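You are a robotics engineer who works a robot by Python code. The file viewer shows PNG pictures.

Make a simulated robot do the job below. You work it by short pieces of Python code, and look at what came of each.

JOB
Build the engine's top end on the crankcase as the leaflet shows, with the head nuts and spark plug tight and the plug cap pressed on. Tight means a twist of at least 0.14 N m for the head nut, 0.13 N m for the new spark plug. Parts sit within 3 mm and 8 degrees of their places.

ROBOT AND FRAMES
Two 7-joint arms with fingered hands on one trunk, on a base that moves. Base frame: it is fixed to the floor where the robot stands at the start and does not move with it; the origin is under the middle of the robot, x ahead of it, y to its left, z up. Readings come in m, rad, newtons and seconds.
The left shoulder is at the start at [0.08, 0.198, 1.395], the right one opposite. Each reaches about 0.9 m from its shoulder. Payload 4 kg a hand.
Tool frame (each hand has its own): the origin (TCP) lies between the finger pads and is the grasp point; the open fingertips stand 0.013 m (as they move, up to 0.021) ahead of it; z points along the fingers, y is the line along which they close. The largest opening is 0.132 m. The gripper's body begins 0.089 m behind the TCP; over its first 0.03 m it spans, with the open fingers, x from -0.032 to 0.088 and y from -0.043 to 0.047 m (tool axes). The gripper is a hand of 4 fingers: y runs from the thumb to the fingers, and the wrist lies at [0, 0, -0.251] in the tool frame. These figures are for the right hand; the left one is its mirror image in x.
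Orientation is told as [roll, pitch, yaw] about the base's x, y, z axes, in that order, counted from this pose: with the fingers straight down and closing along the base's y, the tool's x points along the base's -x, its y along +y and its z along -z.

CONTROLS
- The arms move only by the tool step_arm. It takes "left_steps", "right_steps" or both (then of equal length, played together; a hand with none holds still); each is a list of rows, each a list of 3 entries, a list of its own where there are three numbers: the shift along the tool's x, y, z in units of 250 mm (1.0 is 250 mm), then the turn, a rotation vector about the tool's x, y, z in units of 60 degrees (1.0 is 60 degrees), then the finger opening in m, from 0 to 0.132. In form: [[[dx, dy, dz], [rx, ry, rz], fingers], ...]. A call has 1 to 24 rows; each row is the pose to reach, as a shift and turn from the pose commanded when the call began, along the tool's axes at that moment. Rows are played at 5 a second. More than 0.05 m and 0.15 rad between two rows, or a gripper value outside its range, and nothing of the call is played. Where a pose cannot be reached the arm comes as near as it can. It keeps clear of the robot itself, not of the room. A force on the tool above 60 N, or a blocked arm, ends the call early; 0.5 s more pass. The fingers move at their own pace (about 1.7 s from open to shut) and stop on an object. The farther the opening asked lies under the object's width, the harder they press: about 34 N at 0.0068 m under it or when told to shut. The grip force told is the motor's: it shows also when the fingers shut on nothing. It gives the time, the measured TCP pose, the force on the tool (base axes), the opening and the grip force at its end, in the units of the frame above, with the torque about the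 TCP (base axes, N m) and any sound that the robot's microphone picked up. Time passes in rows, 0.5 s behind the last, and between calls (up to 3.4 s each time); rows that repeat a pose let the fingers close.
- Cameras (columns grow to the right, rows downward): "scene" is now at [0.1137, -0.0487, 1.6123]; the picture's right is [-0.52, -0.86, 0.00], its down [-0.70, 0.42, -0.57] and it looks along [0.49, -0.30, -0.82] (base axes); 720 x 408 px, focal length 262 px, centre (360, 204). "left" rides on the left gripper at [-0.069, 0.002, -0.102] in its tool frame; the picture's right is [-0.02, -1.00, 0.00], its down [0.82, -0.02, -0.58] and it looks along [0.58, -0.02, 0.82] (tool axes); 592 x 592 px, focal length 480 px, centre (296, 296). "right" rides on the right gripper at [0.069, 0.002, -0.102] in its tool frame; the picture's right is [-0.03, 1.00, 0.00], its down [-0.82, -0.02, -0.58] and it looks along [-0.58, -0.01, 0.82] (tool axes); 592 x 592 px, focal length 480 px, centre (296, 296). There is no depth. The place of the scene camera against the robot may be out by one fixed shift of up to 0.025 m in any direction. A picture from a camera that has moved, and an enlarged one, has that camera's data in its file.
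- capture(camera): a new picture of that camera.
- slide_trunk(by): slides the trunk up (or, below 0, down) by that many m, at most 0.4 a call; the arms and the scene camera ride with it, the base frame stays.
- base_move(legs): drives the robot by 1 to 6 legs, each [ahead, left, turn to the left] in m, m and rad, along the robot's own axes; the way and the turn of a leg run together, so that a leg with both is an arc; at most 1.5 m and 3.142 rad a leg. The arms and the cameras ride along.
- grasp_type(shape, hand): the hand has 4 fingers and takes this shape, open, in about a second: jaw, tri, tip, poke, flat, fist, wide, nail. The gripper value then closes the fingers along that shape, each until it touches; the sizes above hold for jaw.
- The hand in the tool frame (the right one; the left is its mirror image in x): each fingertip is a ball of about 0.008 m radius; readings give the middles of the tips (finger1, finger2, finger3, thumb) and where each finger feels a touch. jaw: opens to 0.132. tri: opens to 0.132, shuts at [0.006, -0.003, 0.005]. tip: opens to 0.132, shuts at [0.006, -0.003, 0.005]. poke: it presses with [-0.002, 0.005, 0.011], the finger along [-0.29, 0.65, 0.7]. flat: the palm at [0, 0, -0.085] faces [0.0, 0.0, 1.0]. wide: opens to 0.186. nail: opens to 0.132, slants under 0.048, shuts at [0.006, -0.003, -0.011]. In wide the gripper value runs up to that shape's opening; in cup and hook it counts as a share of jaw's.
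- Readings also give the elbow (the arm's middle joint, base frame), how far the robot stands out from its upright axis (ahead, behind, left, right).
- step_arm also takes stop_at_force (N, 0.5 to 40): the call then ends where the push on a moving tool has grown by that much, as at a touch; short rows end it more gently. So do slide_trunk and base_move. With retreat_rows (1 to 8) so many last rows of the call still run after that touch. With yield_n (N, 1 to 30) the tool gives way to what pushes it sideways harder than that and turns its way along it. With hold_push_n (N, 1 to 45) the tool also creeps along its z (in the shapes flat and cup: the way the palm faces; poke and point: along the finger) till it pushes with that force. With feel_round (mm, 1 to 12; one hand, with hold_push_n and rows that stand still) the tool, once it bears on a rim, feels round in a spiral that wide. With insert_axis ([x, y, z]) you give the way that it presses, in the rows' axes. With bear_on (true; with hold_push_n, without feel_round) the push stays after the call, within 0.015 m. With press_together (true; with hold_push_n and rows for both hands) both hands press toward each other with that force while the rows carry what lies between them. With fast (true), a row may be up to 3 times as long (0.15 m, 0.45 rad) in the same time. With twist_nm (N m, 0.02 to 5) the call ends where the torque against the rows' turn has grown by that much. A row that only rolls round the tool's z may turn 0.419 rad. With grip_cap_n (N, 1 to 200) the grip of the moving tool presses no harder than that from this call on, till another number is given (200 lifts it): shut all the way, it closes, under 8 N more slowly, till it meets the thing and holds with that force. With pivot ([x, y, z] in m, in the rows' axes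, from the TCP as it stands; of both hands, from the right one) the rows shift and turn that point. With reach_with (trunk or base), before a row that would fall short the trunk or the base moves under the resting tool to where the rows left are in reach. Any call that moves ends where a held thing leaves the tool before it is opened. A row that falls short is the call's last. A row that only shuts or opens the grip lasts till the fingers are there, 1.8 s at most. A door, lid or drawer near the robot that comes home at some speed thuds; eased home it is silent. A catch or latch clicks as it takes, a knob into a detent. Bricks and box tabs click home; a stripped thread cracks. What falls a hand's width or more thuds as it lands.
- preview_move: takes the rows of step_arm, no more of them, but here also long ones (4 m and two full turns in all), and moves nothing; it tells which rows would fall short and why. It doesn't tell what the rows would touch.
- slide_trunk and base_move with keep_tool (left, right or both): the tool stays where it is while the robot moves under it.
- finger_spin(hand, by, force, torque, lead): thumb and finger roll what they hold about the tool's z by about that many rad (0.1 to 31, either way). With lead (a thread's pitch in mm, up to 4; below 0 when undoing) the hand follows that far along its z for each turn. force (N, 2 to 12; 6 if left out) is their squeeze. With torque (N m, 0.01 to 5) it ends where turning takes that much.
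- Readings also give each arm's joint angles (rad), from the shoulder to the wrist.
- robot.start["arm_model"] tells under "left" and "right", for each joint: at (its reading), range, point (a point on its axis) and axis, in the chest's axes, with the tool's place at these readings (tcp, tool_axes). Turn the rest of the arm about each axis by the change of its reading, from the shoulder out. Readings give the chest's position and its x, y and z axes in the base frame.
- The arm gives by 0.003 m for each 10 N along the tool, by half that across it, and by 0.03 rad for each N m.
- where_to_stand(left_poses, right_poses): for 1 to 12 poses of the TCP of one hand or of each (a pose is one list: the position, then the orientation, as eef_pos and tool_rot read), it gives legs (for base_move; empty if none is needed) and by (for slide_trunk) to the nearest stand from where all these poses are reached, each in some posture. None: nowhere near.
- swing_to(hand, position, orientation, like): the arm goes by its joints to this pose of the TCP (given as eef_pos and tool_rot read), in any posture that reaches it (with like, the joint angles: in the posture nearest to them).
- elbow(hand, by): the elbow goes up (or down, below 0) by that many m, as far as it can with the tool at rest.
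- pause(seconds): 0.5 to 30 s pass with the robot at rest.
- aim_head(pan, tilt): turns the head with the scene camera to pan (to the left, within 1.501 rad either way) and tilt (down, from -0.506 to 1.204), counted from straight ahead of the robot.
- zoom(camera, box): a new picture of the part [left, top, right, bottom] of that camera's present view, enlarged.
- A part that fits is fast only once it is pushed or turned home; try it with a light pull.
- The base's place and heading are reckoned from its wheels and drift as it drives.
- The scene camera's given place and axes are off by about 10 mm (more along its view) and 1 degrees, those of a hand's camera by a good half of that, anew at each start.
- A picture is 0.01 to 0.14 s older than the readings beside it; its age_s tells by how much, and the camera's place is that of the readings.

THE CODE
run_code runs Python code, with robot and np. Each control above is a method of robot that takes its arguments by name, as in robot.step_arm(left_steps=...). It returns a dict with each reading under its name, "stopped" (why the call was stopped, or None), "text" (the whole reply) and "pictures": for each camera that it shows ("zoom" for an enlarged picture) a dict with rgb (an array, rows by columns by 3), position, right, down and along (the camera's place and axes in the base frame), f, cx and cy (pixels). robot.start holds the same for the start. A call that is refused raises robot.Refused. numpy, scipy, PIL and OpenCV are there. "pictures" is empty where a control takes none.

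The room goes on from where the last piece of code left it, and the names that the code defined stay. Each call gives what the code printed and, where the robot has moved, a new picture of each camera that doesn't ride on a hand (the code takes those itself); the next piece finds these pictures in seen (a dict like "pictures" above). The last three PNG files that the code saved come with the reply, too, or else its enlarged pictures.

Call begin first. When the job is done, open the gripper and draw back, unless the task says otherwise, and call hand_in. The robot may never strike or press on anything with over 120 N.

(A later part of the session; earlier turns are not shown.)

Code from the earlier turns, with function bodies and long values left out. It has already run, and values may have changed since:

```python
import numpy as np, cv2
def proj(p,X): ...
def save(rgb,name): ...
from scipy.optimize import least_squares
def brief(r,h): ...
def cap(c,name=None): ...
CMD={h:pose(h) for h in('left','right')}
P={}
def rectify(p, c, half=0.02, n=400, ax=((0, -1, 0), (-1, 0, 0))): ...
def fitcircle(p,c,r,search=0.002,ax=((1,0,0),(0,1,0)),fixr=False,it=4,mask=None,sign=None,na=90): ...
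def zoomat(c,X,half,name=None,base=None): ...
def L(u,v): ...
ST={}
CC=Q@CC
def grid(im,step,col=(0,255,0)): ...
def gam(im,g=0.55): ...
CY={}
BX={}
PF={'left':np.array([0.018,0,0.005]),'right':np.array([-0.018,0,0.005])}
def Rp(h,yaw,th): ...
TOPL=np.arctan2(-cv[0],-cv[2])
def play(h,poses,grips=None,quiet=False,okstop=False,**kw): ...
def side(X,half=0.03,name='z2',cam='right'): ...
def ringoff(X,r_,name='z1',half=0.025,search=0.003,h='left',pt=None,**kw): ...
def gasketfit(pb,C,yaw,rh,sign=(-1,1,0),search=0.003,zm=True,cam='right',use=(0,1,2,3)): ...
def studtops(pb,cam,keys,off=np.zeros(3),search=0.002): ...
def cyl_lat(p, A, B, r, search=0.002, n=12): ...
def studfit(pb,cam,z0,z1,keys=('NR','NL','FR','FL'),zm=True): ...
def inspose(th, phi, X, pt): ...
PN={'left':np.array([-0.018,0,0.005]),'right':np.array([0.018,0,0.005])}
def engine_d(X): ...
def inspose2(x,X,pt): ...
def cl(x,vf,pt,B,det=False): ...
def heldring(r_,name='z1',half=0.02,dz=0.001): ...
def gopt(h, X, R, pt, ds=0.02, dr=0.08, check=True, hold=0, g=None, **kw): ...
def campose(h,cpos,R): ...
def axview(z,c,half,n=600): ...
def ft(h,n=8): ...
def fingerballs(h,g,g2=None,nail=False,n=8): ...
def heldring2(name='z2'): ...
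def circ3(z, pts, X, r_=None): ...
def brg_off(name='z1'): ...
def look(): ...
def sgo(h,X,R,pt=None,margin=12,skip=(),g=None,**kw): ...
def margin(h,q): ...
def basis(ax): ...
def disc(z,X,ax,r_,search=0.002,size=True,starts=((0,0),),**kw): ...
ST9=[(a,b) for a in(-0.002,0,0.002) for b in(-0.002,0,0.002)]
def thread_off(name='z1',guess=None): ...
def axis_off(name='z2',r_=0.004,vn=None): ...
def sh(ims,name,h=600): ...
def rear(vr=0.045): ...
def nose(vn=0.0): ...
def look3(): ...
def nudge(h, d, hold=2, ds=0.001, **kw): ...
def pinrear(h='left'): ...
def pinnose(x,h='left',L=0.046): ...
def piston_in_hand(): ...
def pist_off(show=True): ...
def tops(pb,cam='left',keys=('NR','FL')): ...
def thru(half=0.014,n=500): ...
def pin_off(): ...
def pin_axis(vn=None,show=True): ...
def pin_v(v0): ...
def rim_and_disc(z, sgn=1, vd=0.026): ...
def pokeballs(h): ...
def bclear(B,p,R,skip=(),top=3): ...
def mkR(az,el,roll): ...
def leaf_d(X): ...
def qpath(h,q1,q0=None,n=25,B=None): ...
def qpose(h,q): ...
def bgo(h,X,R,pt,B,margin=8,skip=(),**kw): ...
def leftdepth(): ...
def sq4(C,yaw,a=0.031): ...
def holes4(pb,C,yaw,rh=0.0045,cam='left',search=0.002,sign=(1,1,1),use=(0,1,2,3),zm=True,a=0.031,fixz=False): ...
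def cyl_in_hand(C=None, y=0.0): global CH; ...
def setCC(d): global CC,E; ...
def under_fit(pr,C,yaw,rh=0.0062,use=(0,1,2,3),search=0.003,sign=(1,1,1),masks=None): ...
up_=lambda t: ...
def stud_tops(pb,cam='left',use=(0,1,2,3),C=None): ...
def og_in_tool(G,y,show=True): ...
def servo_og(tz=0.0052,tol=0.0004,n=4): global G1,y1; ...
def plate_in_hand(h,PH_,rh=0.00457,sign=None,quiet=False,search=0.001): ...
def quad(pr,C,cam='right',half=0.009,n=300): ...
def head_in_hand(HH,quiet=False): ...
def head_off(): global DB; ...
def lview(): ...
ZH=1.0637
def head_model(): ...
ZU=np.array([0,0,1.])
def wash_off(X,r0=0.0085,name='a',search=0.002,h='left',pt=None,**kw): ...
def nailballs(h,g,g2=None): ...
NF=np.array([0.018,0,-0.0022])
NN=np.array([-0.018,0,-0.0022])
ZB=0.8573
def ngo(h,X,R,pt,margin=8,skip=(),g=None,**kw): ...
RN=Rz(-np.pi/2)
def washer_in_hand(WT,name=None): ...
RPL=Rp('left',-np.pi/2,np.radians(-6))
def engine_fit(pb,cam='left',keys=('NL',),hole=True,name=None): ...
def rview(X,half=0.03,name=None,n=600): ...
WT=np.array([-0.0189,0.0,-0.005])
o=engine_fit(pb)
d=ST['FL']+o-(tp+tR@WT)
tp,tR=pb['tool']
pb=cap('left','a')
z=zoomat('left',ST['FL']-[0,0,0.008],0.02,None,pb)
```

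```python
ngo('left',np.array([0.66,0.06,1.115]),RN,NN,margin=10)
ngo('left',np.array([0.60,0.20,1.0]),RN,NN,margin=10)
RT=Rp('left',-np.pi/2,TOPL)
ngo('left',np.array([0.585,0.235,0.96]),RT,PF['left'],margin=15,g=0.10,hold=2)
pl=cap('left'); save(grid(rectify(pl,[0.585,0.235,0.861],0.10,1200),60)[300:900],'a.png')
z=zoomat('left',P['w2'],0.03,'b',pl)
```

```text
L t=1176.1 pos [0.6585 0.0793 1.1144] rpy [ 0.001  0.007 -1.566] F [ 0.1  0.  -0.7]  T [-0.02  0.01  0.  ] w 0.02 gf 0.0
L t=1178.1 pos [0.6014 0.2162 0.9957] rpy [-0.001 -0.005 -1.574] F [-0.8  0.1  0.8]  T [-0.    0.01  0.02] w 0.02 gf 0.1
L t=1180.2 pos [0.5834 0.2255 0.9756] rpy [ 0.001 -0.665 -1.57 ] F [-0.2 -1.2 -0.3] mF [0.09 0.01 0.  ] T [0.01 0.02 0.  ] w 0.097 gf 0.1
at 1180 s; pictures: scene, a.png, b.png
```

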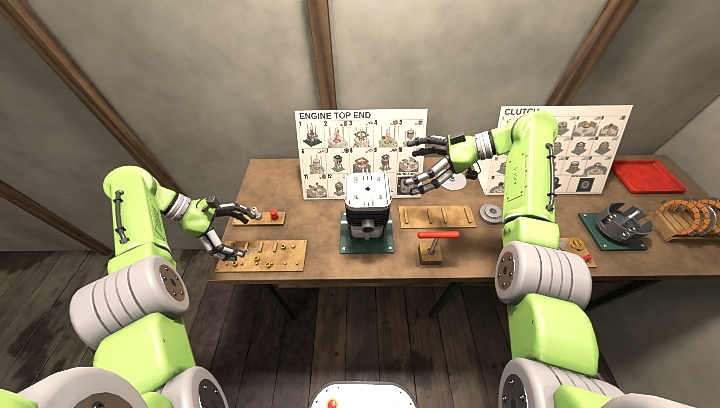

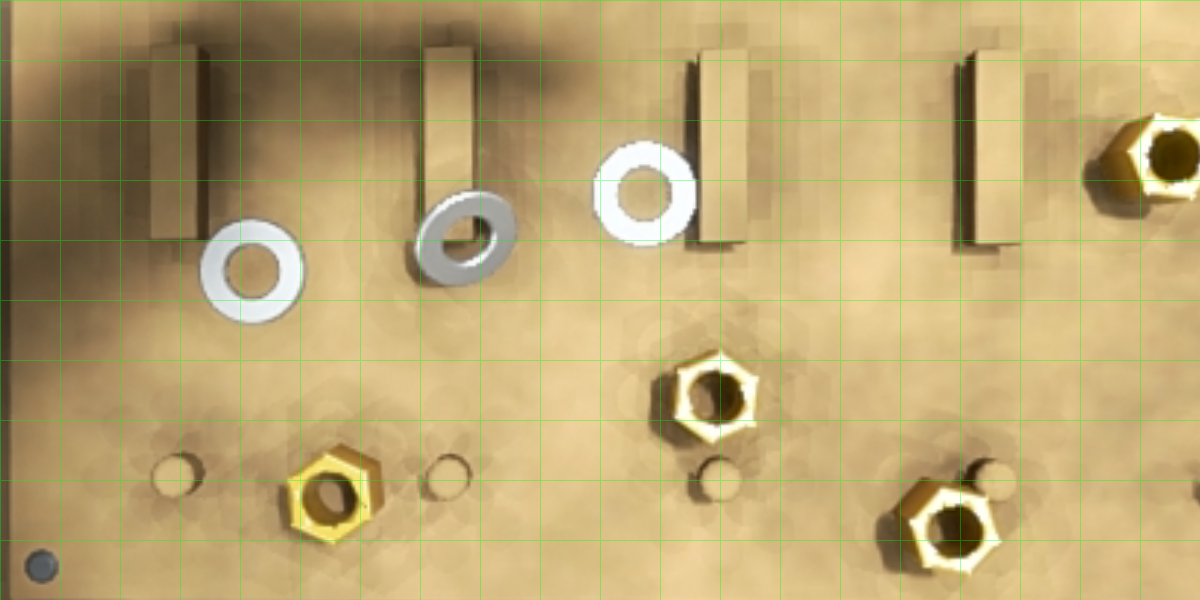

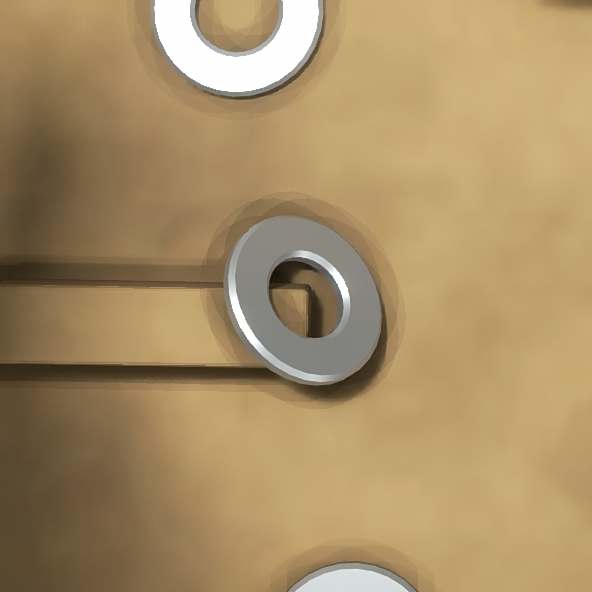

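```python
CY.pop('w4',None)
def best_nail(k,zb,opts,yaws,g0=0.0185,top=6):
    out=[]
    for nm,th in opts:
        pt=NF if nm=='far' else NN
        for yaw in yaws:
            R=Rp('left',np.radians(yaw),np.radians(th)); p=np.array([P[k][0],P[k][1],zb+0.0006*abs(th)/10])-R@pt
            c=min(bclear(nailballs('left',g,g2),p,R,skip=(k,'board'),top=1)[0] for g,g2 in((g0,g0),(0.012,0.012),(0.012,0.0) if nm=='far' else (0.0,0.012)))
            out.append((c[0],c[1],nm,th,yaw))
    out.sort(reverse=True); return out[:top]
print(best_nail('w1',ZB,[('near',0),('near',-5),('far',5)],range(-130,-70,3)))
print(best_nail('w3',ZB,[('near',-5),('far',5),('far',10)],list(range(-130,-70,3))+list(range(-290,-240,3))))
```

```text
[(2.2, 'bar0', 'near', -5, -97), (1.8, 'peg0', 'near', -5, -100), (1.4, 'bar0', 'near', 0, -97), (1.1, 'peg0', 'near', 0, -100), (1.1, 'peg0', 'near', -5, -103), (1.0, 'n1', 'near', -5, -94)]
[(1.4, 'bar2', 'far', 10, -94), (0.5, 'bar2', 'far', 10, -97), (0.4, 'n2', 'far', 5, -94), (0.3, 'bar2', 'near', -5, -275), (-0.1, 'n2', 'far', 10, -91), (-0.3, 'bar2', 'far', 10, -100)]
at 1180 s; pictures: none, as the robot has not moved
```

```python
def nail_approach(k,pair,yaw,th,g0=0.0185):
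    pt=NF if pair=='far' else NN; R=Rp('left',np.radians(yaw),np.radians(th))
    ngo('left',P[k]+[0,0,0.075],R,pt,margin=12,g=0.022)
    ngo('left',P[k]+[0,0,0.022],R,pt,margin=4,g=g0,ds=0.012,hold=2)
    c,d=wash_off(P[k],pt=pt,name=None)
    nudge('left',[d[0],d[1],d[2]+0.009],ds=0.004,hold=2,stop_at_force=2,quiet=True); c,d=wash_off(c,pt=pt,name=None)
    nudge('left',[d[0],d[1],d[2]+0.003],ds=0.002,hold=2,stop_at_force=2); c,d=wash_off(c,pt=pt); cap('left','b')
    return c,d,pt
c,d,PT_=nail_approach('w1','near',-97,-4)
```

```text
L t=1182.1 pos [0.5941 0.3104 0.9341] rpy [ 0.005  0.069 -1.7  ] F [ 0.4  0.3 -0.4]  T [0.02 0.01 0.02] w 0.0239 gf 0.0
L t=1183.6 pos [0.5927 0.311  0.88  ] rpy [-0.005  0.07  -1.691] F [-0.7  0.8 -0.8] mF [ 0.24  0.16 -0.2 ] T [-0.    0.01 -0.02] w 0.0179 gf 0.1
washer [0.5898 0.2938 0.8599] r 8.55 e 0.006 off [ -0.67   0.72 -21.06]
washer [0.5904 0.2902 0.8635] r 8.79 e 0.023 off [-0.07 -2.71 -5.32]
L t=1186.0 pos [0.592  0.308  0.8667] rpy [-0.005  0.07  -1.691] F [-0.5  0.7 -0.1] mF [-0.5   0.28  0.09] T [0.01 0.   0.  ] w 0.0179 gf 0.0
washer [0.5899 0.2898 0.8645] r 8.59 e 0.024 off [ 0.21 -0.46 -3.02]
at 1186 s; pictures: scene, a.png, b.png
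```

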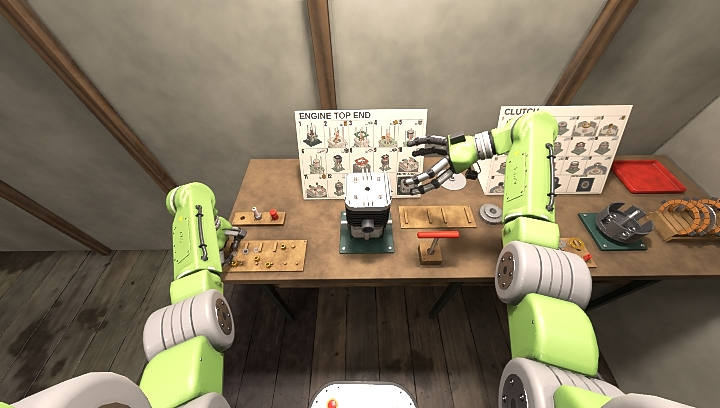

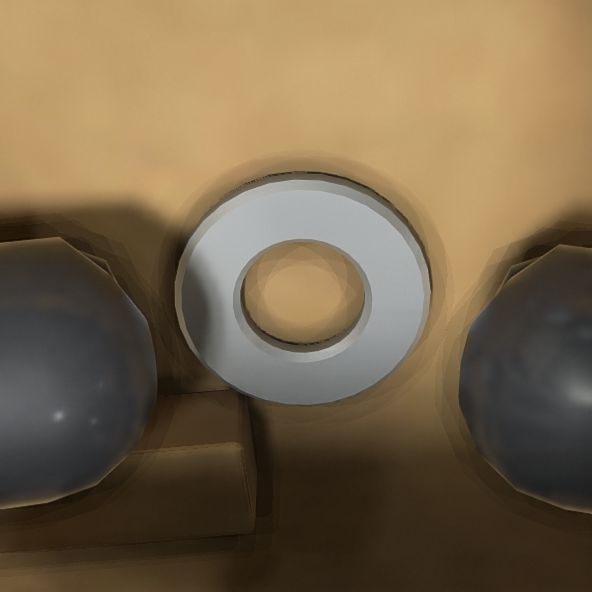

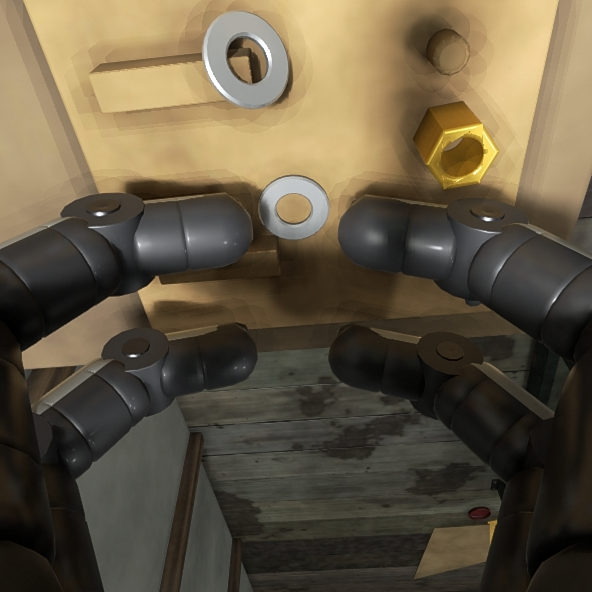

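```python
def wash_xy(X,pt,name='a',search=0.003):
    pb=cap('left'); z=zoomat('left',X,0.02,name,pb); tp,tR=z['tool']; cs=[]
    c,rr,e=fitcircle(z,X,0.0087,search,fixr=True,sign=(-0.3,-0.3,-1)); c,rr,e=fitcircle(z,c,0.0087,0.0006,fixr=True,sign=(-0.3,-0.3,-1))
    ci,ri,ei=fitcircle(z,c,0.00488,0.0004,sign=(1,1,1))
    d=c-(tp+tR@pt); print('washer',c.round(4),'inner',ci.round(4),'%.2f'%(ri*1e3),'off',(d*1e3).round(2)); return c,d
c,d=wash_xy(np.array([0.590,0.293,0.8600]),PT_)
r=nudge('left',[d[0],d[1],d[2]+0.003],ds=0.002,hold=2,stop_at_force=2)
c,d=wash_xy(c,PT_); pl=cap('left','b')
```

```text
washer [0.5899 0.2923 0.86  ] inner [0.5901 0.2923 0.86  ] 4.48 off [ 0.21  2.01 -7.54]
L t=1187.2 pos [0.5922 0.3118 0.861 ] rpy [-0.005  0.07  -1.691] F [ 0.6 -0.4 -0.1] mF [ 0.18  0.24 -0.42] T [ 0.    0.   -0.01] w 0.0179 gf 0.1
washer [0.5901 0.2939 0.86  ] inner [0.59   0.2939 0.86  ] 4.47 off [ 0.06 -0.01 -1.84]
at 1187 s; pictures: scene, a.png, b.png
```

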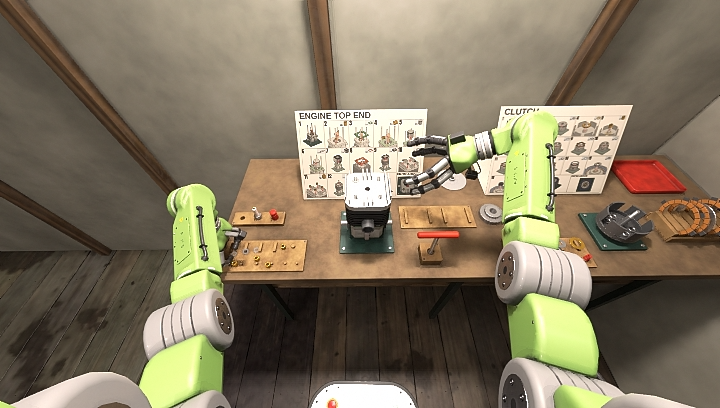

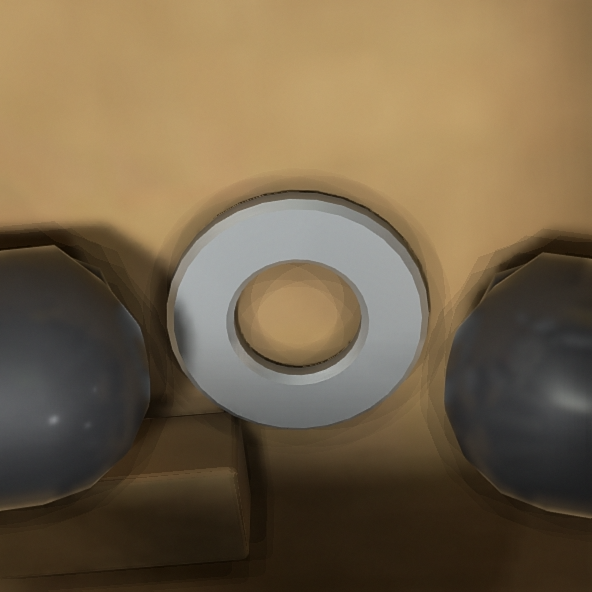

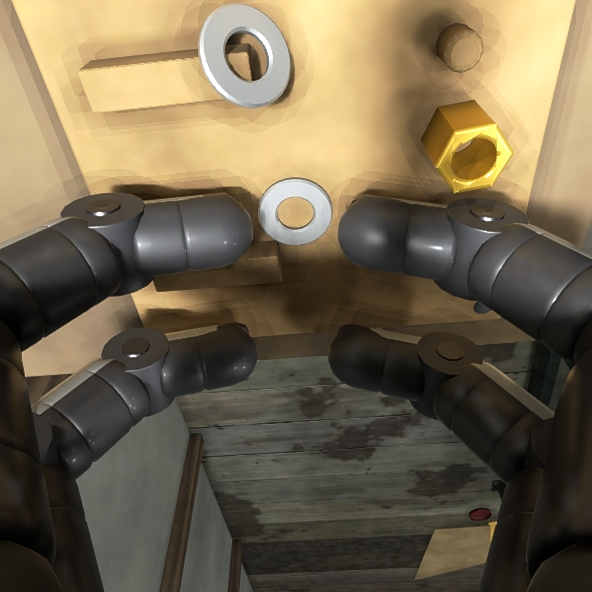

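```python
r=nudge('left',[0,-0.0006,0],hold=1,quiet=True)
r=play('left',[CMD['left']]*8,hold_push_n=3); print(r['left_fingertips'])
c,d=wash_xy(c,PT_)
```

```text
(cmd reset; err 0.0048 0.004)
L t=1189.5 pos [0.5915 0.3115 0.8568] rpy [-0.004  0.068 -1.692] F [-0.3 -0.5  3.2] mF [-0.16 -0.04  1.72] T [-0.07 -0.01 -0.03] w 0.0183 gf 0.0
   | left_touch: [[-0.0223, 0.0118, -0.0034], -, -, [-0.0224, -0.0121, -0.0028]]
[[-0.0182, 0.0174, -0.0105], [0.0181, 0.0172, -0.0107], [0.0181, -0.0165, -0.0107], [-0.0176, -0.0164, -0.0108]]
washer [0.5903 0.2936 0.86  ] inner [0.5901 0.2936 0.86  ] 4.47 off [0.5  0.39 2.34]
at 1190 s; pictures: scene, a.png
```

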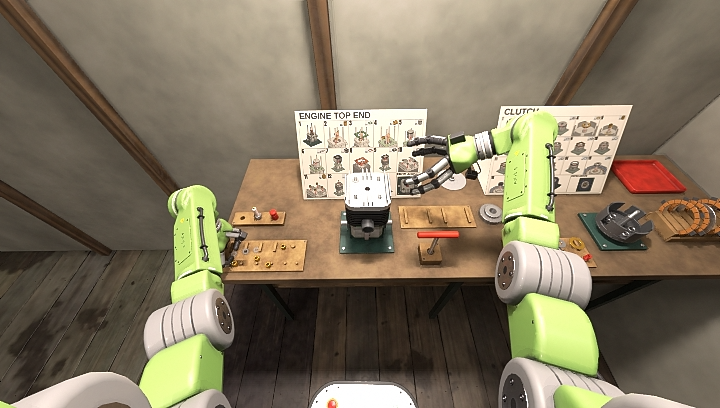

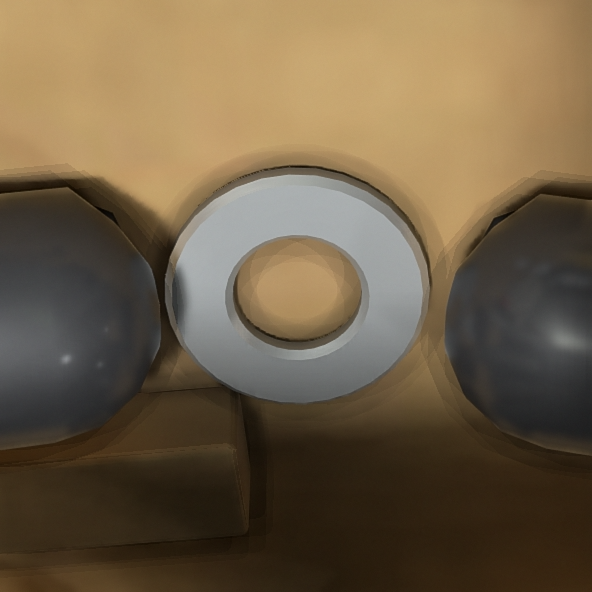

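```python
r=play('left',[CMD['left']]*4,0.0,hold_push_n=3,grip_cap_n=5); print(r['left_fingertips'])
i0=zoomat('left',c,0.02)['rgb']
r=nudge('left',[0,0,0.024],ds=0.008,hold=2,okstop=True); print(r['left_fingertips'])
WT=np.array([-0.0185,0,-0.005]); WT,pb,z=washer_in_hand(WT); sh([i0,z['rgb']],'a')
```

```text
(cmd reset; err 0.0005 0.001)
L t=1190.8 pos [0.5913 0.311  0.8569] rpy [-0.005  0.068 -1.692] F [-0.1 -0.1  3. ] mF [-0.08 -0.2   2.99] T [-0.06  0.02 -0.02] w 0.0061 gf 5.0
   | left_touch: [[-0.0191, 0.0088, -0.0037], -, -, [-0.0173, -0.0092, -0.0031]]
[[-0.018, 0.0146, -0.0107], [0.0183, 0.0062, -0.012], [0.0185, -0.0061, -0.0119], [-0.0175, -0.0135, -0.0116]]
L t=1192.0 pos [0.5918 0.311  0.8803] rpy [-0.007  0.07  -1.691] F [ 0.4 -0.3  0.7] mF [ 0.06 -0.1  -0.07] T [ 0.    0.04 -0.01] w 0.0057 gf 5.4
   | left_touch: [[-0.0173, 0.0086, -0.0035], -, -, [-0.0151, -0.009, -0.0033]]
[[-0.018, 0.0146, -0.0107], [0.0183, 0.0062, -0.012], [0.0185, -0.0061, -0.0119], [-0.0175, -0.0135, -0.0116]]
washer in tool [-17.66   0.19  -5.  ] e 0.043 inner [-17.39   0.27  -5.  ] 4.89
at 1192 s; pictures: scene, a.png
```

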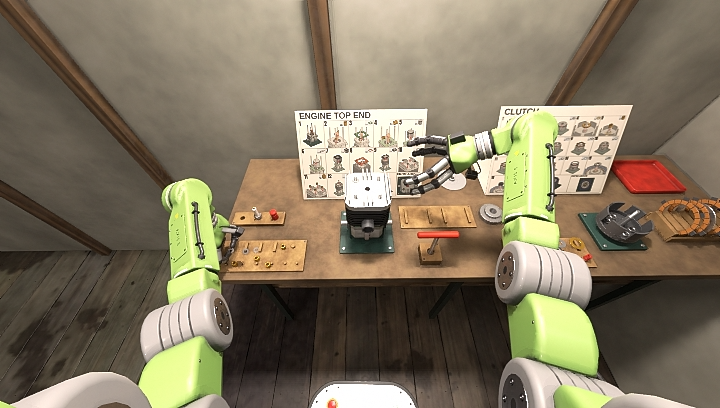

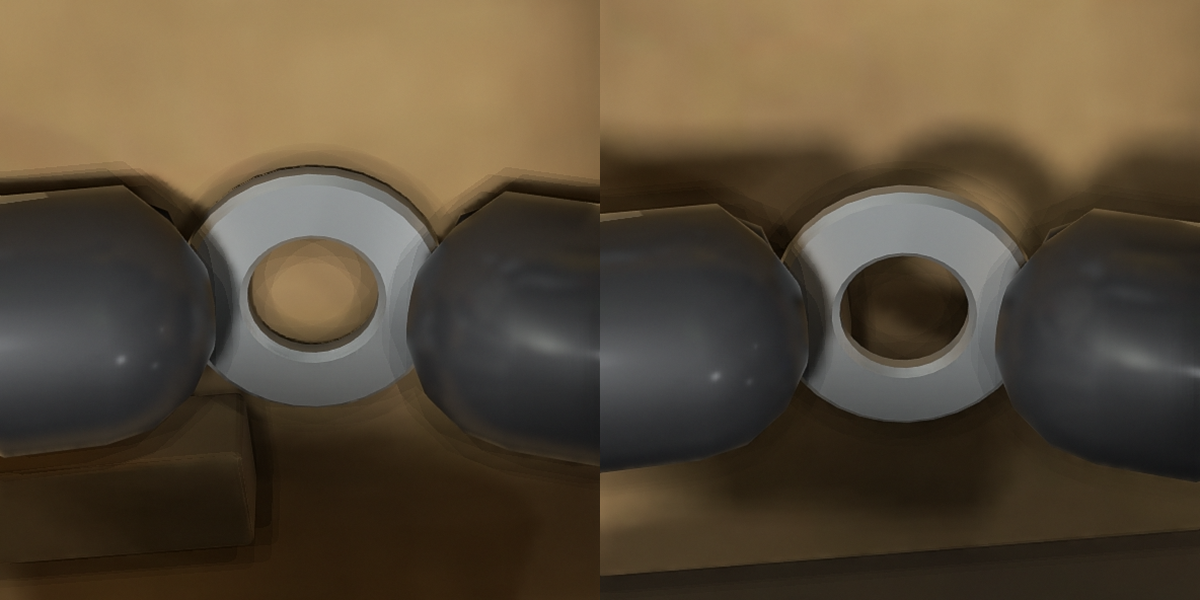

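```python
def washer_hover(k,R,refs):
    global WT
    ngo('left',np.array([0.63,0.14,1.0]),R,WT,margin=10)
    ngo('left',np.array([0.65,0.05,1.11]),R,WT,margin=10)
    ngo('left',ST[k]+[0,0,0.03],R,WT,margin=8,ds=0.025)
    ngo('left',ST[k]+[0,0,0.015],R,WT,margin=4,ds=0.008,hold=2)
    pb=cap('left'); o=engine_fit(pb,keys=refs); tp,tR=pb['tool']; d=ST[k]+o-(tp+tR@WT); print(d*1e3)
    assert np.hypot(d[0],d[1])<0.005 and -0.019<d[2]<-0.009
    nudge('left',[d[0],d[1],d[2]+0.0055],ds=0.002,hold=2,stop_at_force=2)
    return washer_look(k,refs)
def washer_look(k,refs):
    pb=cap('left'); o=engine_fit(pb,keys=refs); tp,tR=pb['tool']; d=ST[k]+o-(tp+tR@WT); print('to go',d*1e3)
    z=zoomat('left',tp+tR@WT,0.014,None,pb); sh([gam(z['rgb'],0.5),rview(ST[k])],'a'); return d
WT=np.array([-0.0175,0.0002,-0.005])
d=washer_hover('NL',RPL,('FL',))
```

```text
L t=1194.0 pos [0.6311 0.1575 0.9954] rpy [ 0.001  0.108 -1.564] F [ 0.1  0.3 -0.2]  T [0.04 0.02 0.  ] w 0.0057 gf 4.7
   | left_touch: [[-0.0178, 0.009, -0.004], -, -, [-0.0153, -0.0097, -0.0031]]
L t=1195.5 pos [0.6494 0.067  1.1076] rpy [ 0.003  0.104 -1.574] F [-0.1 -0.9 -0.3]  T [ 0.02  0.01 -0.01] w 0.0057 gf 5.0
   | left_touch: [[-0.0203, 0.0092, -0.004], -, -, [-0.0146, -0.0088, -0.0034]]
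L t=1197.8 pos [ 0.6378 -0.068   1.104 ] rpy [-0.002  0.102 -1.566] F [-0.9  0.6  0.2]  T [-0.02 -0.   -0.01] w 0.0057 gf 4.7
   | left_touch: [[-0.0193, 0.0095, -0.004], -, -, [-0.015, -0.0093, -0.0033]]
L t=1198.7 pos [ 0.6375 -0.0664  1.0911] rpy [-0.003  0.103 -1.573] F [-0.4 -0.1  0. ] mF [ 0.47 -0.09 -0.23] T [-0.03 -0.05  0.  ] w 0.0053 gf 5.7
   | left_touch: [[-0.0192, 0.0092, -0.0033], -, -, [-0.0152, -0.0076, -0.0029]]
engine off [ 0.16 -0.49  1.82] res 0.59 [('FL', 2.99, 0.007), ('hole', 7.23, 0.011)]
[  0.1767  -1.4095 -14.7428]
L t=1200.3 pos [ 0.6383 -0.0684  1.0807] rpy [-0.003  0.103 -1.576] F [-0.1 -0.2  0.1] mF [ 0.18  0.08 -0.02] T [ 0.01 -0.01 -0.02] w 0.0051 gf 5.3
   | left_touch: [[-0.0191, 0.0095, -0.0026], -, -, [-0.0148, -0.0077, -0.0032]]
engine off [ 0.44 -0.42  1.66] res 0.67 [('FL', 2.99, 0.004), ('hole', 7.22, 0.015)]
to go [-0.215   0.4318 -4.9791]
at 1200 s; pictures: scene, a.png
```

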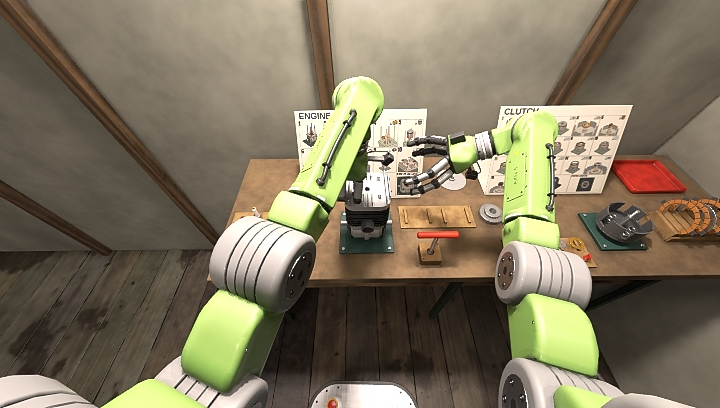

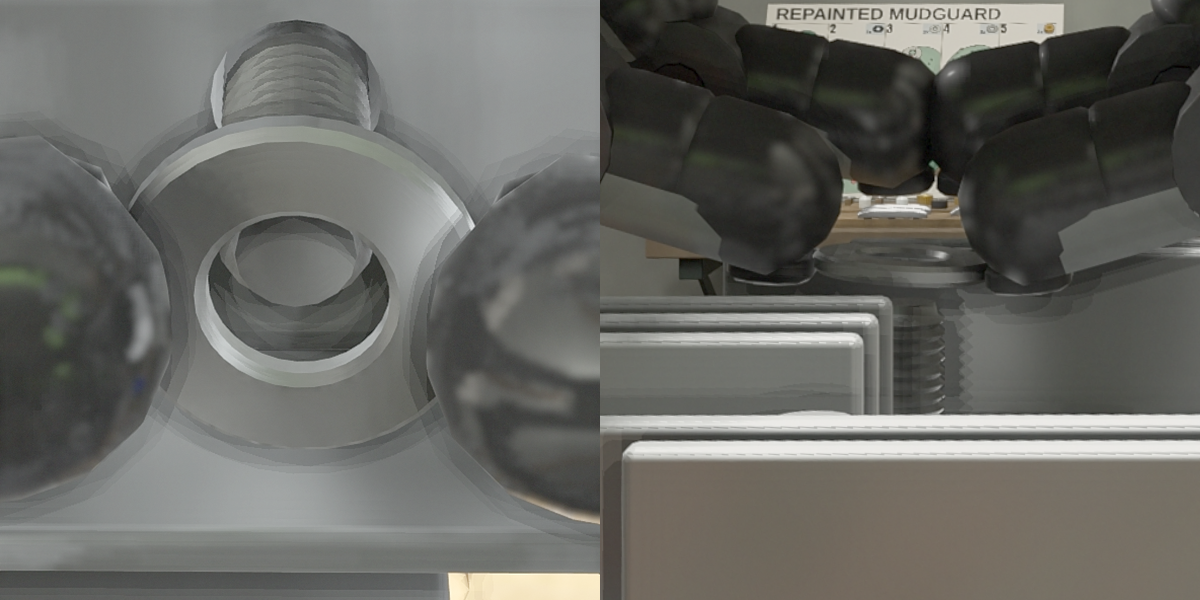

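```python
import datetime, inspect
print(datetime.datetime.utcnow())
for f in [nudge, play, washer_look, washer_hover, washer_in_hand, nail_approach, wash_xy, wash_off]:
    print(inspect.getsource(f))
print(brief('left') if callable(brief) else brief)
```

```text
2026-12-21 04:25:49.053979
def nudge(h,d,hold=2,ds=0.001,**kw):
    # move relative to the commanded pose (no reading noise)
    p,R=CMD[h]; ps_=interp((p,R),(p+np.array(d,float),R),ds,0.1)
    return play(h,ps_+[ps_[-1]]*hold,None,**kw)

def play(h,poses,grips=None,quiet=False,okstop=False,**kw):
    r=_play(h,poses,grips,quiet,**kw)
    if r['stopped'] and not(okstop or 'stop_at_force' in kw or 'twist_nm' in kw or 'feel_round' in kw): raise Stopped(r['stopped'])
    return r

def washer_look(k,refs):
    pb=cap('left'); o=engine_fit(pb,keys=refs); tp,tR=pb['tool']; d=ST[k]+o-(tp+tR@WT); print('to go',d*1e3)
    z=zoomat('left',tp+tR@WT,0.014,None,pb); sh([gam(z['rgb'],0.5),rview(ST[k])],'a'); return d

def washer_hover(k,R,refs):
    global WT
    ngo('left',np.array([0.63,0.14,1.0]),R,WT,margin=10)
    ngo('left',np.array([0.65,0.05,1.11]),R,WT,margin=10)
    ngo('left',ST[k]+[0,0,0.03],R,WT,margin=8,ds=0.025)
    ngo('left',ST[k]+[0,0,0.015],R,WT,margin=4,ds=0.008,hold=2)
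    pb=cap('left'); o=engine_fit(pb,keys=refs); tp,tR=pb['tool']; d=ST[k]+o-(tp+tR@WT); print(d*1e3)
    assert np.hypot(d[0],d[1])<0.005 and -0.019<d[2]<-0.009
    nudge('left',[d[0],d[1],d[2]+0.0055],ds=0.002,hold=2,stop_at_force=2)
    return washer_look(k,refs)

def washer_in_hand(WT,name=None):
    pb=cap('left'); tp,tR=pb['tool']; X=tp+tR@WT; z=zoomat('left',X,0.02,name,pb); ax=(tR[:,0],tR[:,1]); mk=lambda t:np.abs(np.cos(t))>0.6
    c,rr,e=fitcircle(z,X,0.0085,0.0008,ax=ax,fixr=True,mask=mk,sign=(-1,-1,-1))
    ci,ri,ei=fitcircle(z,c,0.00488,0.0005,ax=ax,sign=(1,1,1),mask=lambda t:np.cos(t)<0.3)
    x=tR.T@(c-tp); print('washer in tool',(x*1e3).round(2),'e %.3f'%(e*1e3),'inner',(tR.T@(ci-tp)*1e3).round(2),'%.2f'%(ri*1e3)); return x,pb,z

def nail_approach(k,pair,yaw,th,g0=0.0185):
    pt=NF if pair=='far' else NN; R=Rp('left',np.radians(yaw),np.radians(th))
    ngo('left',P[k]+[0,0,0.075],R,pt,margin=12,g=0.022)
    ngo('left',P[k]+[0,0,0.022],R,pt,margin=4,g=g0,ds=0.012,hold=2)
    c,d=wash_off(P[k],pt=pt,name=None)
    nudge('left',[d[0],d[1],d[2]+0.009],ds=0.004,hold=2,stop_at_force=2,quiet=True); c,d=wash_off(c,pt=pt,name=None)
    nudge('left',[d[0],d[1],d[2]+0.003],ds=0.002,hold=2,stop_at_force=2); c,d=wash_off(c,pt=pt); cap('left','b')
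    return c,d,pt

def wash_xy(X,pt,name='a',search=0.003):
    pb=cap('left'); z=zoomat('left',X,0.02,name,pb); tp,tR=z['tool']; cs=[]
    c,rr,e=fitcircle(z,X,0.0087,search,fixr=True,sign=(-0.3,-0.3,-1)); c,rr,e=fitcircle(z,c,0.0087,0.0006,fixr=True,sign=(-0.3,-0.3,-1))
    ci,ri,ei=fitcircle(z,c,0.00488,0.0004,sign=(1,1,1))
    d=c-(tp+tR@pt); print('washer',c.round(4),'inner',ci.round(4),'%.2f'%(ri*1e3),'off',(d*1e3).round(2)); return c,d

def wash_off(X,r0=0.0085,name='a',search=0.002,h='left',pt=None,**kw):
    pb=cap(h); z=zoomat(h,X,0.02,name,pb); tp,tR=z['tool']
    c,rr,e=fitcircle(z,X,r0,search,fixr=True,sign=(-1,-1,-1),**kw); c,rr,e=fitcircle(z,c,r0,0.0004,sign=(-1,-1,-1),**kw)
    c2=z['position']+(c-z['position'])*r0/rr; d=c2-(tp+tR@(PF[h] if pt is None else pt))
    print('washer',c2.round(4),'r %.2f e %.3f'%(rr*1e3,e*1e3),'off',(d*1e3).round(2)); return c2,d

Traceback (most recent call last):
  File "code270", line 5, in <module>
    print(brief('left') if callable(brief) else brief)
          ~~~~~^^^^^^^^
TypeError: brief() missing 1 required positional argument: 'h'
at 1200 s; pictures: none, as the robot has not moved
```

```python
nudge('left',[-0.0002,0.0003,0]); nudge('left',[0,0,-0.0065],ds=0.0008,stop_at_force=2)
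d=washer_look('NL',('FL',))
```

```text
L t=1201.0 pos [ 0.6382 -0.0683  1.0808] rpy [-0.003  0.103 -1.576] F [ 0.9  0.6 -0.1] mF [-0.5  -0.41  0.54] T [-0.01  0.01  0.02] w 0.0051 gf 4.9
   | left_touch: [[-0.0191, 0.0091, -0.0029], -, -, [-0.0152, -0.0079, -0.0041]]
   (cmd reset; err 0.0045 0.004)
L t=1203.4 pos [ 0.6385 -0.0677  1.0779] rpy [-0.003  0.103 -1.573] F [ 1.6 -0.  -0.2]  T [-0.01 -0.01  0.01] w 0.0039 gf 5.2
   | left_touch: [[-0.019, 0.0075, -0.0031], -, -, [-0.0195, -0.0081, -0.0032]] | stopped in row 9 (left hand): the force on the tool changed by as much as was asked; the commanded pose now lies on the row's line, as far along as the tool got
engine off [ 0.67 -0.41  2.14] res 0.73 [('FL', 3.0, 0.005), ('hole', 7.25, 0.015)]
to go [-0.1024  0.2178 -0.9798]
at 1203 s; pictures: scene, a.png
```

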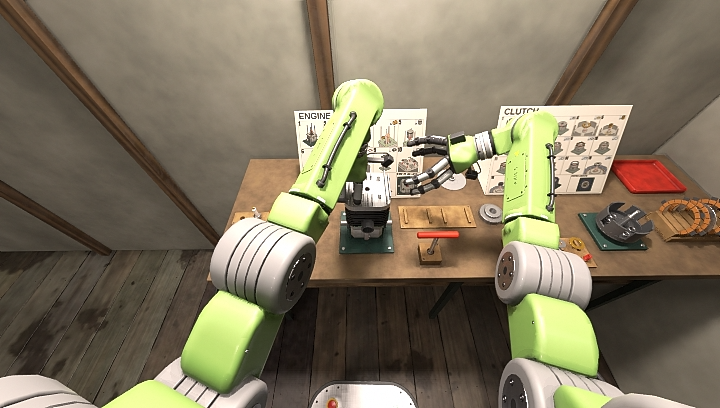

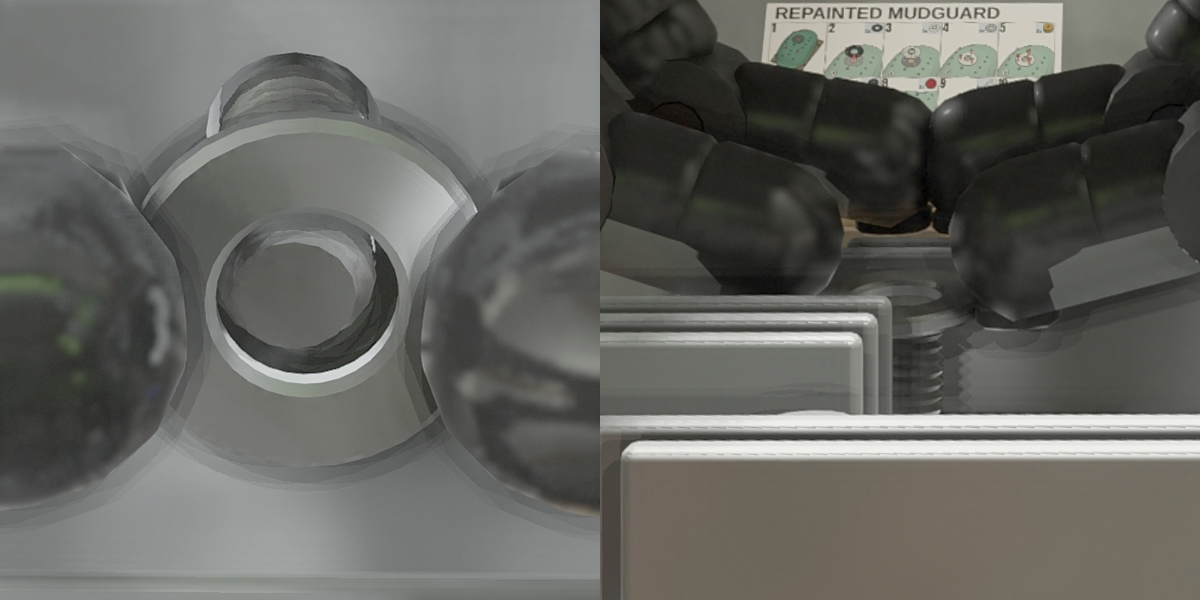

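```python
nudge('left',[-0.0002,0.0002,-0.0022],ds=0.0006,stop_at_force=3)
d=washer_look('NL',('FL',))
```

```text
L t=1204.7 pos [ 0.6378 -0.0684  1.0743] rpy [-0.003  0.103 -1.573] F [ 1.8 -0.4  0.6] mF [1.86 0.23 0.76] T [-0.   -0.03  0.04] w 0.0033 gf 5.6
   | left_touch: [[-0.0183, 0.0079, -0.0025], -, -, [-0.0194, -0.0079, -0.0024]]
engine off [-0.02 -0.63  1.19] res 0.74 [('FL', 2.97, 0.005), ('hole', 7.19, 0.017)]
to go [-0.2773  0.088   0.8001]
at 1205 s; pictures: scene, a.png
```

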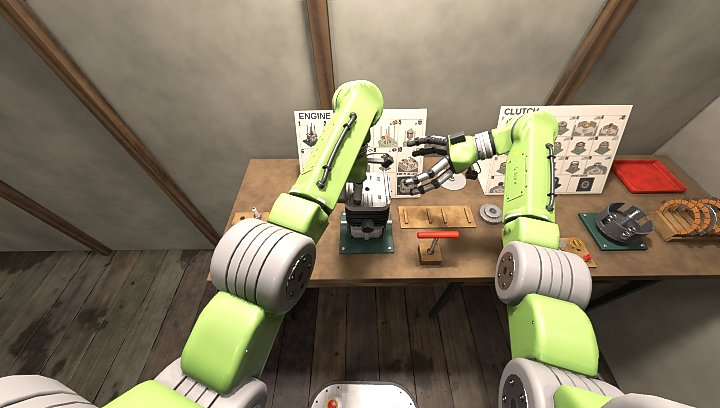

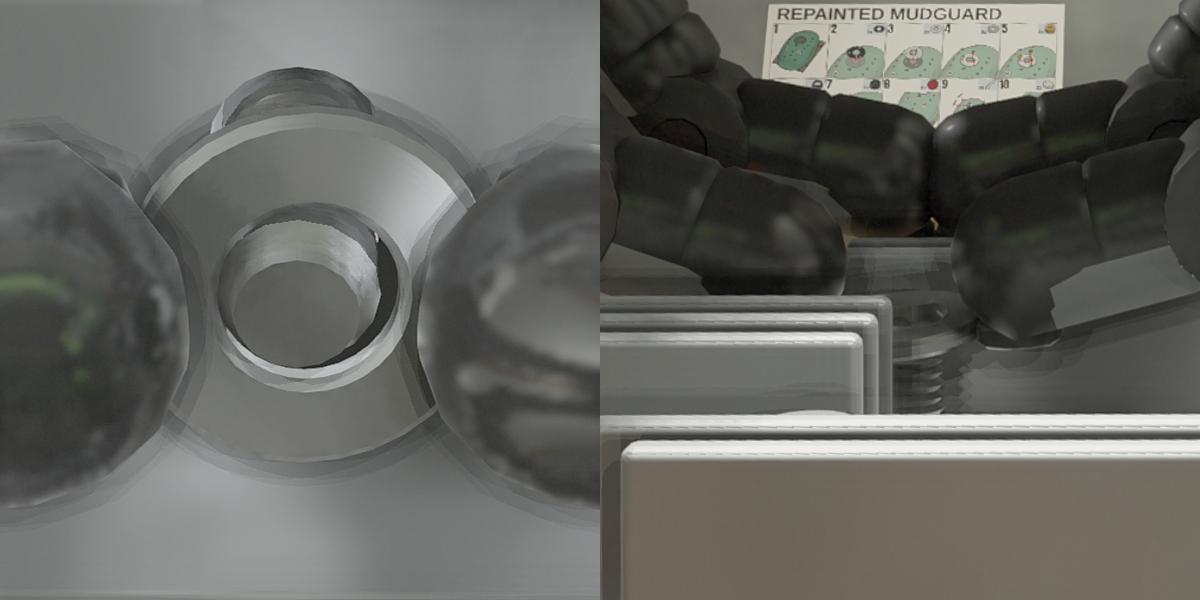

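```python
nudge('left',[-0.0003,0,-0.0006],ds=0.0006,stop_at_force=3,quiet=True)
play('left',[CMD['left']]*2,0.020)
nudge('left',[0,0,0.025],ds=0.005)
pb=cap('left'); z=zoomat('left',ST['NL']-[0,0,0.012],0.022,None,pb); sh([gam(z['rgb'],0.6),rview(ST['NL'])],'a')
```

```text
L t=1207.2 pos [ 0.6381 -0.0667  1.073 ] rpy [-0.003  0.103 -1.576] F [ 0.8  0.6 -0.1] mF [ 0.44 -0.06  0.16] T [-0.    0.01 -0.02] w 0.0191 gf 0.1
L t=1208.7 pos [ 0.6367 -0.0668  1.0996] rpy [-0.003  0.103 -1.576] F [ 0.9  0.3 -0.6] mF [-0.28 -0.22  0.17] T [0.02 0.01 0.01] w 0.0192 gf 0.1
at 1209 s; pictures: scene, a.png
```

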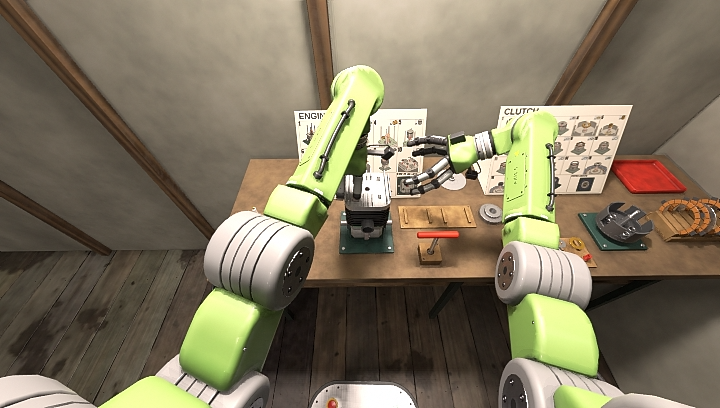

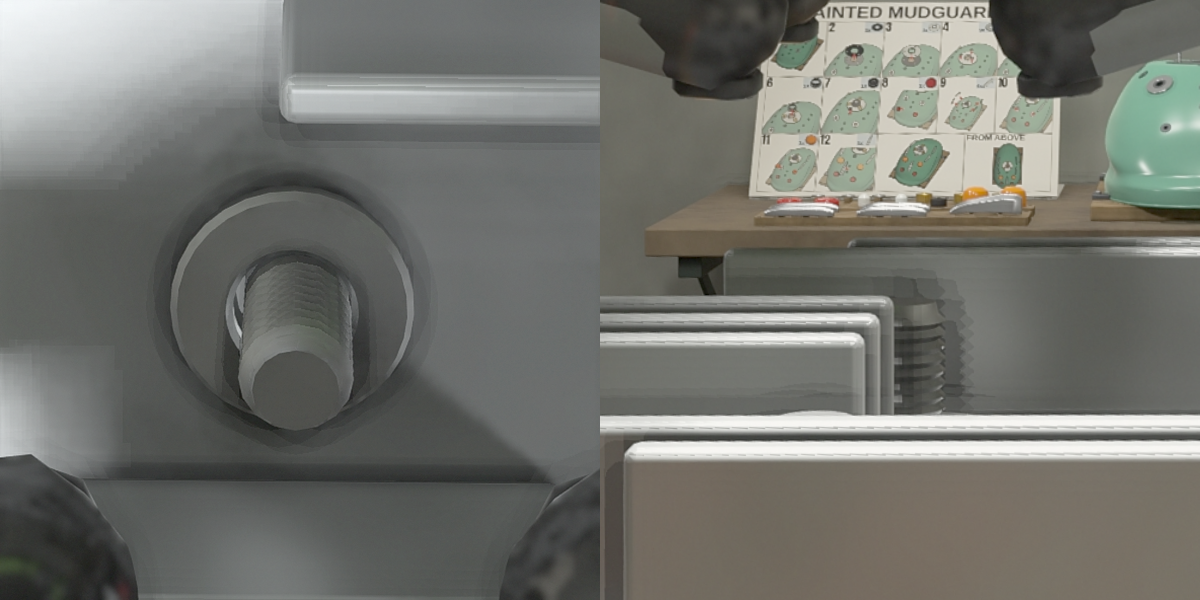

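```python
print(NF,NN,PF,PN); print({k:np.round(v,4) for k,v in P.items()}); print(CY); print(BX)
R=Rp('left',np.radians(-90),np.radians(6))
ngo('left',np.array([0.65,-0.03,1.13]),CMD['left'][1],WT,margin=10)
ngo('left',np.array([0.65,0.08,1.12]),R,NF,margin=10)
ngo('left',np.array([0.6037,0.235,0.95]),R,NF,margin=10,hold=2)
pb=cap('left','b'); z=zoomat('left',np.array([0.595,0.24,0.862]),0.05,'a',pb)
```

```text
[ 0.018   0.     -0.0022] [-0.018   0.     -0.0022] {'left': array([0.018, 0.   , 0.005]), 'right': array([-0.018,  0.   ,  0.005])} {'left': array([-0.018,  0.   ,  0.005]), 'right': array([0.018, 0.   , 0.005])}
{'s1': array([0.6314, 0.0798, 0.8576]), 's2': array([0.5407, 0.3289, 0.8574]), 's3': array([0.7403, 0.1642, 0.8628]), 's4': array([0.7027, 0.3226, 0.8635]), 'w1': array([0.5907, 0.2928, 0.8592]), 'w3': array([0.6037, 0.2269, 0.8598]), 'w4': array([0.6109, 0.1692, 0.8672]), 'slA': array([0.5675, 0.2454, 0.8725]), 'slB': array([0.582 , 0.1766, 0.8739]), 'brg': array([0.588 , 0.038 , 0.8683]), 'n1': array([0.5539, 0.2775, 0.8709]), 'n2': array([0.5704, 0.2144, 0.8711]), 'n3': array([0.5486, 0.178 , 0.8712]), 'n4': array([0.6085, 0.1431, 0.8709]), 'plugtip': array([0.7215, 0.2438, 0.9225]), 'captop': array([0.7212, 0.1886, 0.8978]), 'pintop': array([0.7217, 0.2991, 0.8985]), 'ringNL': array([ 0.6365, -0.0822,  0.9552]), 'ringFR': array([ 0.6989, -0.1444,  0.954 ]), 'w2': array([0.5959, 0.2567, 0.8642])}
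{'n1': (np.float64(0.5538692539332951), np.float64(0.27752318438155027), 0.0075, 0.8, np.float64(0.8709013948752974)), 'n2': (np.float64(0.5703677955529074), np.float64(0.21438960556963685), 0.0075, 0.8, np.float64(0.8710575369154177)), 'n3': (np.float64(0.5486060871574036), np.float64(0.17801812186721105), 0.0075, 0.8, np.float64(0.8711760511691767)), 'n4': (np.float64(0.6085073086299199), np.float64(0.14307208798652865), 0.0075, 0.8, np.float64(0.8709423139053408)), 'w1': (np.float64(0.5907029205374431), np.float64(0.2927585652962754), 0.009, 0.8, 0.8602), 'w3': (np.float64(0.603662558983969), np.float64(0.22687659769571375), 0.009, 0.8, 0.8602), 'plugtip': (np.float64(0.7214655127760069), np.float64(0.24377924922901872), 0.006, 0.8, 0.924), 'captop': (np.float64(0.7211963862117029), np.float64(0.18860856316604946), 0.009, 0.8, np.float64(0.8978422611805594)), 'peg0': (np.float64(0.5561412730721743), np.float64(0.3053471756232263), 0.0035, 0.8, np.float64(0.8630862296298786)), 'peg1': (np.float64(0.5562049443152302), np.float64(0.2597956810054918), 0.0035, 0.8, np.float64(0.8623963849492027)), 'peg2': (np.float64(0.5557679136146084), np.float64(0.21433645474970048), 0.0035, 0.8, np.float64(0.8641294931234329)), 'peg3': (np.float64(0.5559478397778977), np.float64(0.16899785620656863), 0.0035, 0.8, np.float64(0.8625070124798652)), 'peg4': (np.float64(0.5553851277399982), np.float64(0.1294338429320991), 0.0035, 0.8, np.float64(0.8623768501627705)), 'peg5': (np.float64(0.5552068022698109), np.float64(0.09436019908701998), 0.0035, 0.8, np.float64(0.8627787266668355)), 'peg6': (np.float64(0.6126201050619484), np.float64(0.11400815743905839), 0.007, 0.8, np.float64(0.8624146016808554)), 'w2': (np.float64(0.5959092028374084), np.float64(0.2566790050638641), 0.009, 0.8, np.float64(0.8691753854282188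)), 'stNR': (np.float64(0.6376945156427039), np.float64(-0.14716105579956024), 0.004, 0.8, 1.0774), 'stNL': (np.float64(0.6376945156427039), np.float64(-0.08516105579956025), 0.004, 0.8, 1.0774), 'stFR': (np.float64(0.6996945156427039), np.float64(-0.14716105579956024), 0.004, 0.8, 1.0774), 'stFL': (np.float64(0.6996945156427039), np.float64(-0.08516105579956025), 0.004, 0.8, 1.0774), 'plughex': (np.float64(0.7214655127760069), np.float64(0.24377924922901872), 0.012, 0.8, 0.882)}
{'bar0': (array([0.5963, 0.3003, 0.8   ]), array([0.6273, 0.3083, 0.8642])), 'bar1': (array([0.5964, 0.2552, 0.8   ]), array([0.6274, 0.2632, 0.8637])), 'bar2': (array([0.5959, 0.2101, 0.8   ]), array([0.6269, 0.2181, 0.8641])), 'bar3': (array([0.5956, 0.1652, 0.8   ]), array([0.6266, 0.1732, 0.8645])), 'case': ([np.float64(0.6198830447705496), np.float64(-0.16133397044807357), 0.8], [np.float64(0.7158830447705496), np.float64(-0.06533397044807358), 0.956]), 'shaft': ([np.float64(0.6178830447705496), np.float64(-0.1933339704480736), 0.8], [np.float64(0.7178830447705496), np.float64(-0.03333397044807358), 0.93]), 'wrench': ([0.568, -0.368, 0.8], [0.586, -0.243, 0.985]), 'rack': (array([0.6968, 0.1577, 0.8   ]), array([0.7468, 0.3297, 0.8635])), 'holder': ([0.548, -0.32, 0.8], [0.602, -0.255, 0.885]), 'orange': ([0.66, -0.5, 0.8], [0.78, -0.2, 0.87]), 'cylinder': ([np.float64(0.6086945156427039), np.float64(-0.17616105579956026), 0.8], [np.float64(0.7286945156427038), np.float64(-0.05616105579956025), 1.0637]), 'port': ([np.float64(0.5736945156427039), np.float64(-0.13316105579956025), 0.8], [np.float64(0.6686945156427039), np.float64(-0.09916105579956025), 1.015]), 'finA-1': ([np.float64(0.6166945156427038), np.float64(-0.16516105579956025), 1.0], [np.float64(0.7206945156427039), np.float64(-0.16216105579956025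), 1.0817]), 'finB-1': ([np.float64(0.6286945156427038), np.float64(-0.17466105579956026), 1.0], [np.float64(0.7086945156427039), np.float64(-0.17166105579956026), 1.0817]), 'finC-1': ([np.float64(0.6096945156427038), np.float64(-0.12866105579956025), 1.0], [np.float64(0.6386945156427039), np.float64(-0.10366105579956025), 1.0817]), 'finA1': ([np.float64(0.6166945156427038), np.float64(-0.07016105579956025), 1.0], [np.float64(0.7206945156427039), np.float64(-0.06716105579956025), 1.0817]), 'finB1': ([np.float64(0.6286945156427038), np.float64(-0.06066105579956025), 1.0], [np.float64(0.7086945156427039), np.float64(-0.05766105579956025), 1.0817]), 'finC1': ([np.float64(0.6986945156427039), np.float64(-0.12866105579956025), 1.0], [np.float64(0.7276945156427039), np.float64(-0.10366105579956025), 1.0817]), 'board': ([np.float64(0.5367567644132116), np.float64(0.07468013925707259), 0.8], [np.float64(0.6367567644132116), np.float64(0.33468013925707263), 0.8576])}
L t=1209.9 pos [ 0.6505 -0.0129  1.1275] rpy [-0.005  0.102 -1.576] F [-1.3  0.3  1. ]  T [0.01 0.   0.01] w 0.0192 gf 0.1
L t=1210.9 pos [0.6499 0.0639 1.1189] rpy [ 0.008 -0.105 -1.57 ] F [ 1.3 -0.6  0.6]  T [ 0.    0.   -0.03] w 0.0192 gf 0.1
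L t=1214.0 pos [0.6016 0.2154 0.9475] rpy [-0.003 -0.1   -1.567] F [ 0.6 -0.5 -0.3] mF [ 0.12 -0.   -0.01] T [ 0.02  0.   -0.02] w 0.0192 gf 0.1
at 1214 s; pictures: scene, b.png, a.png
```

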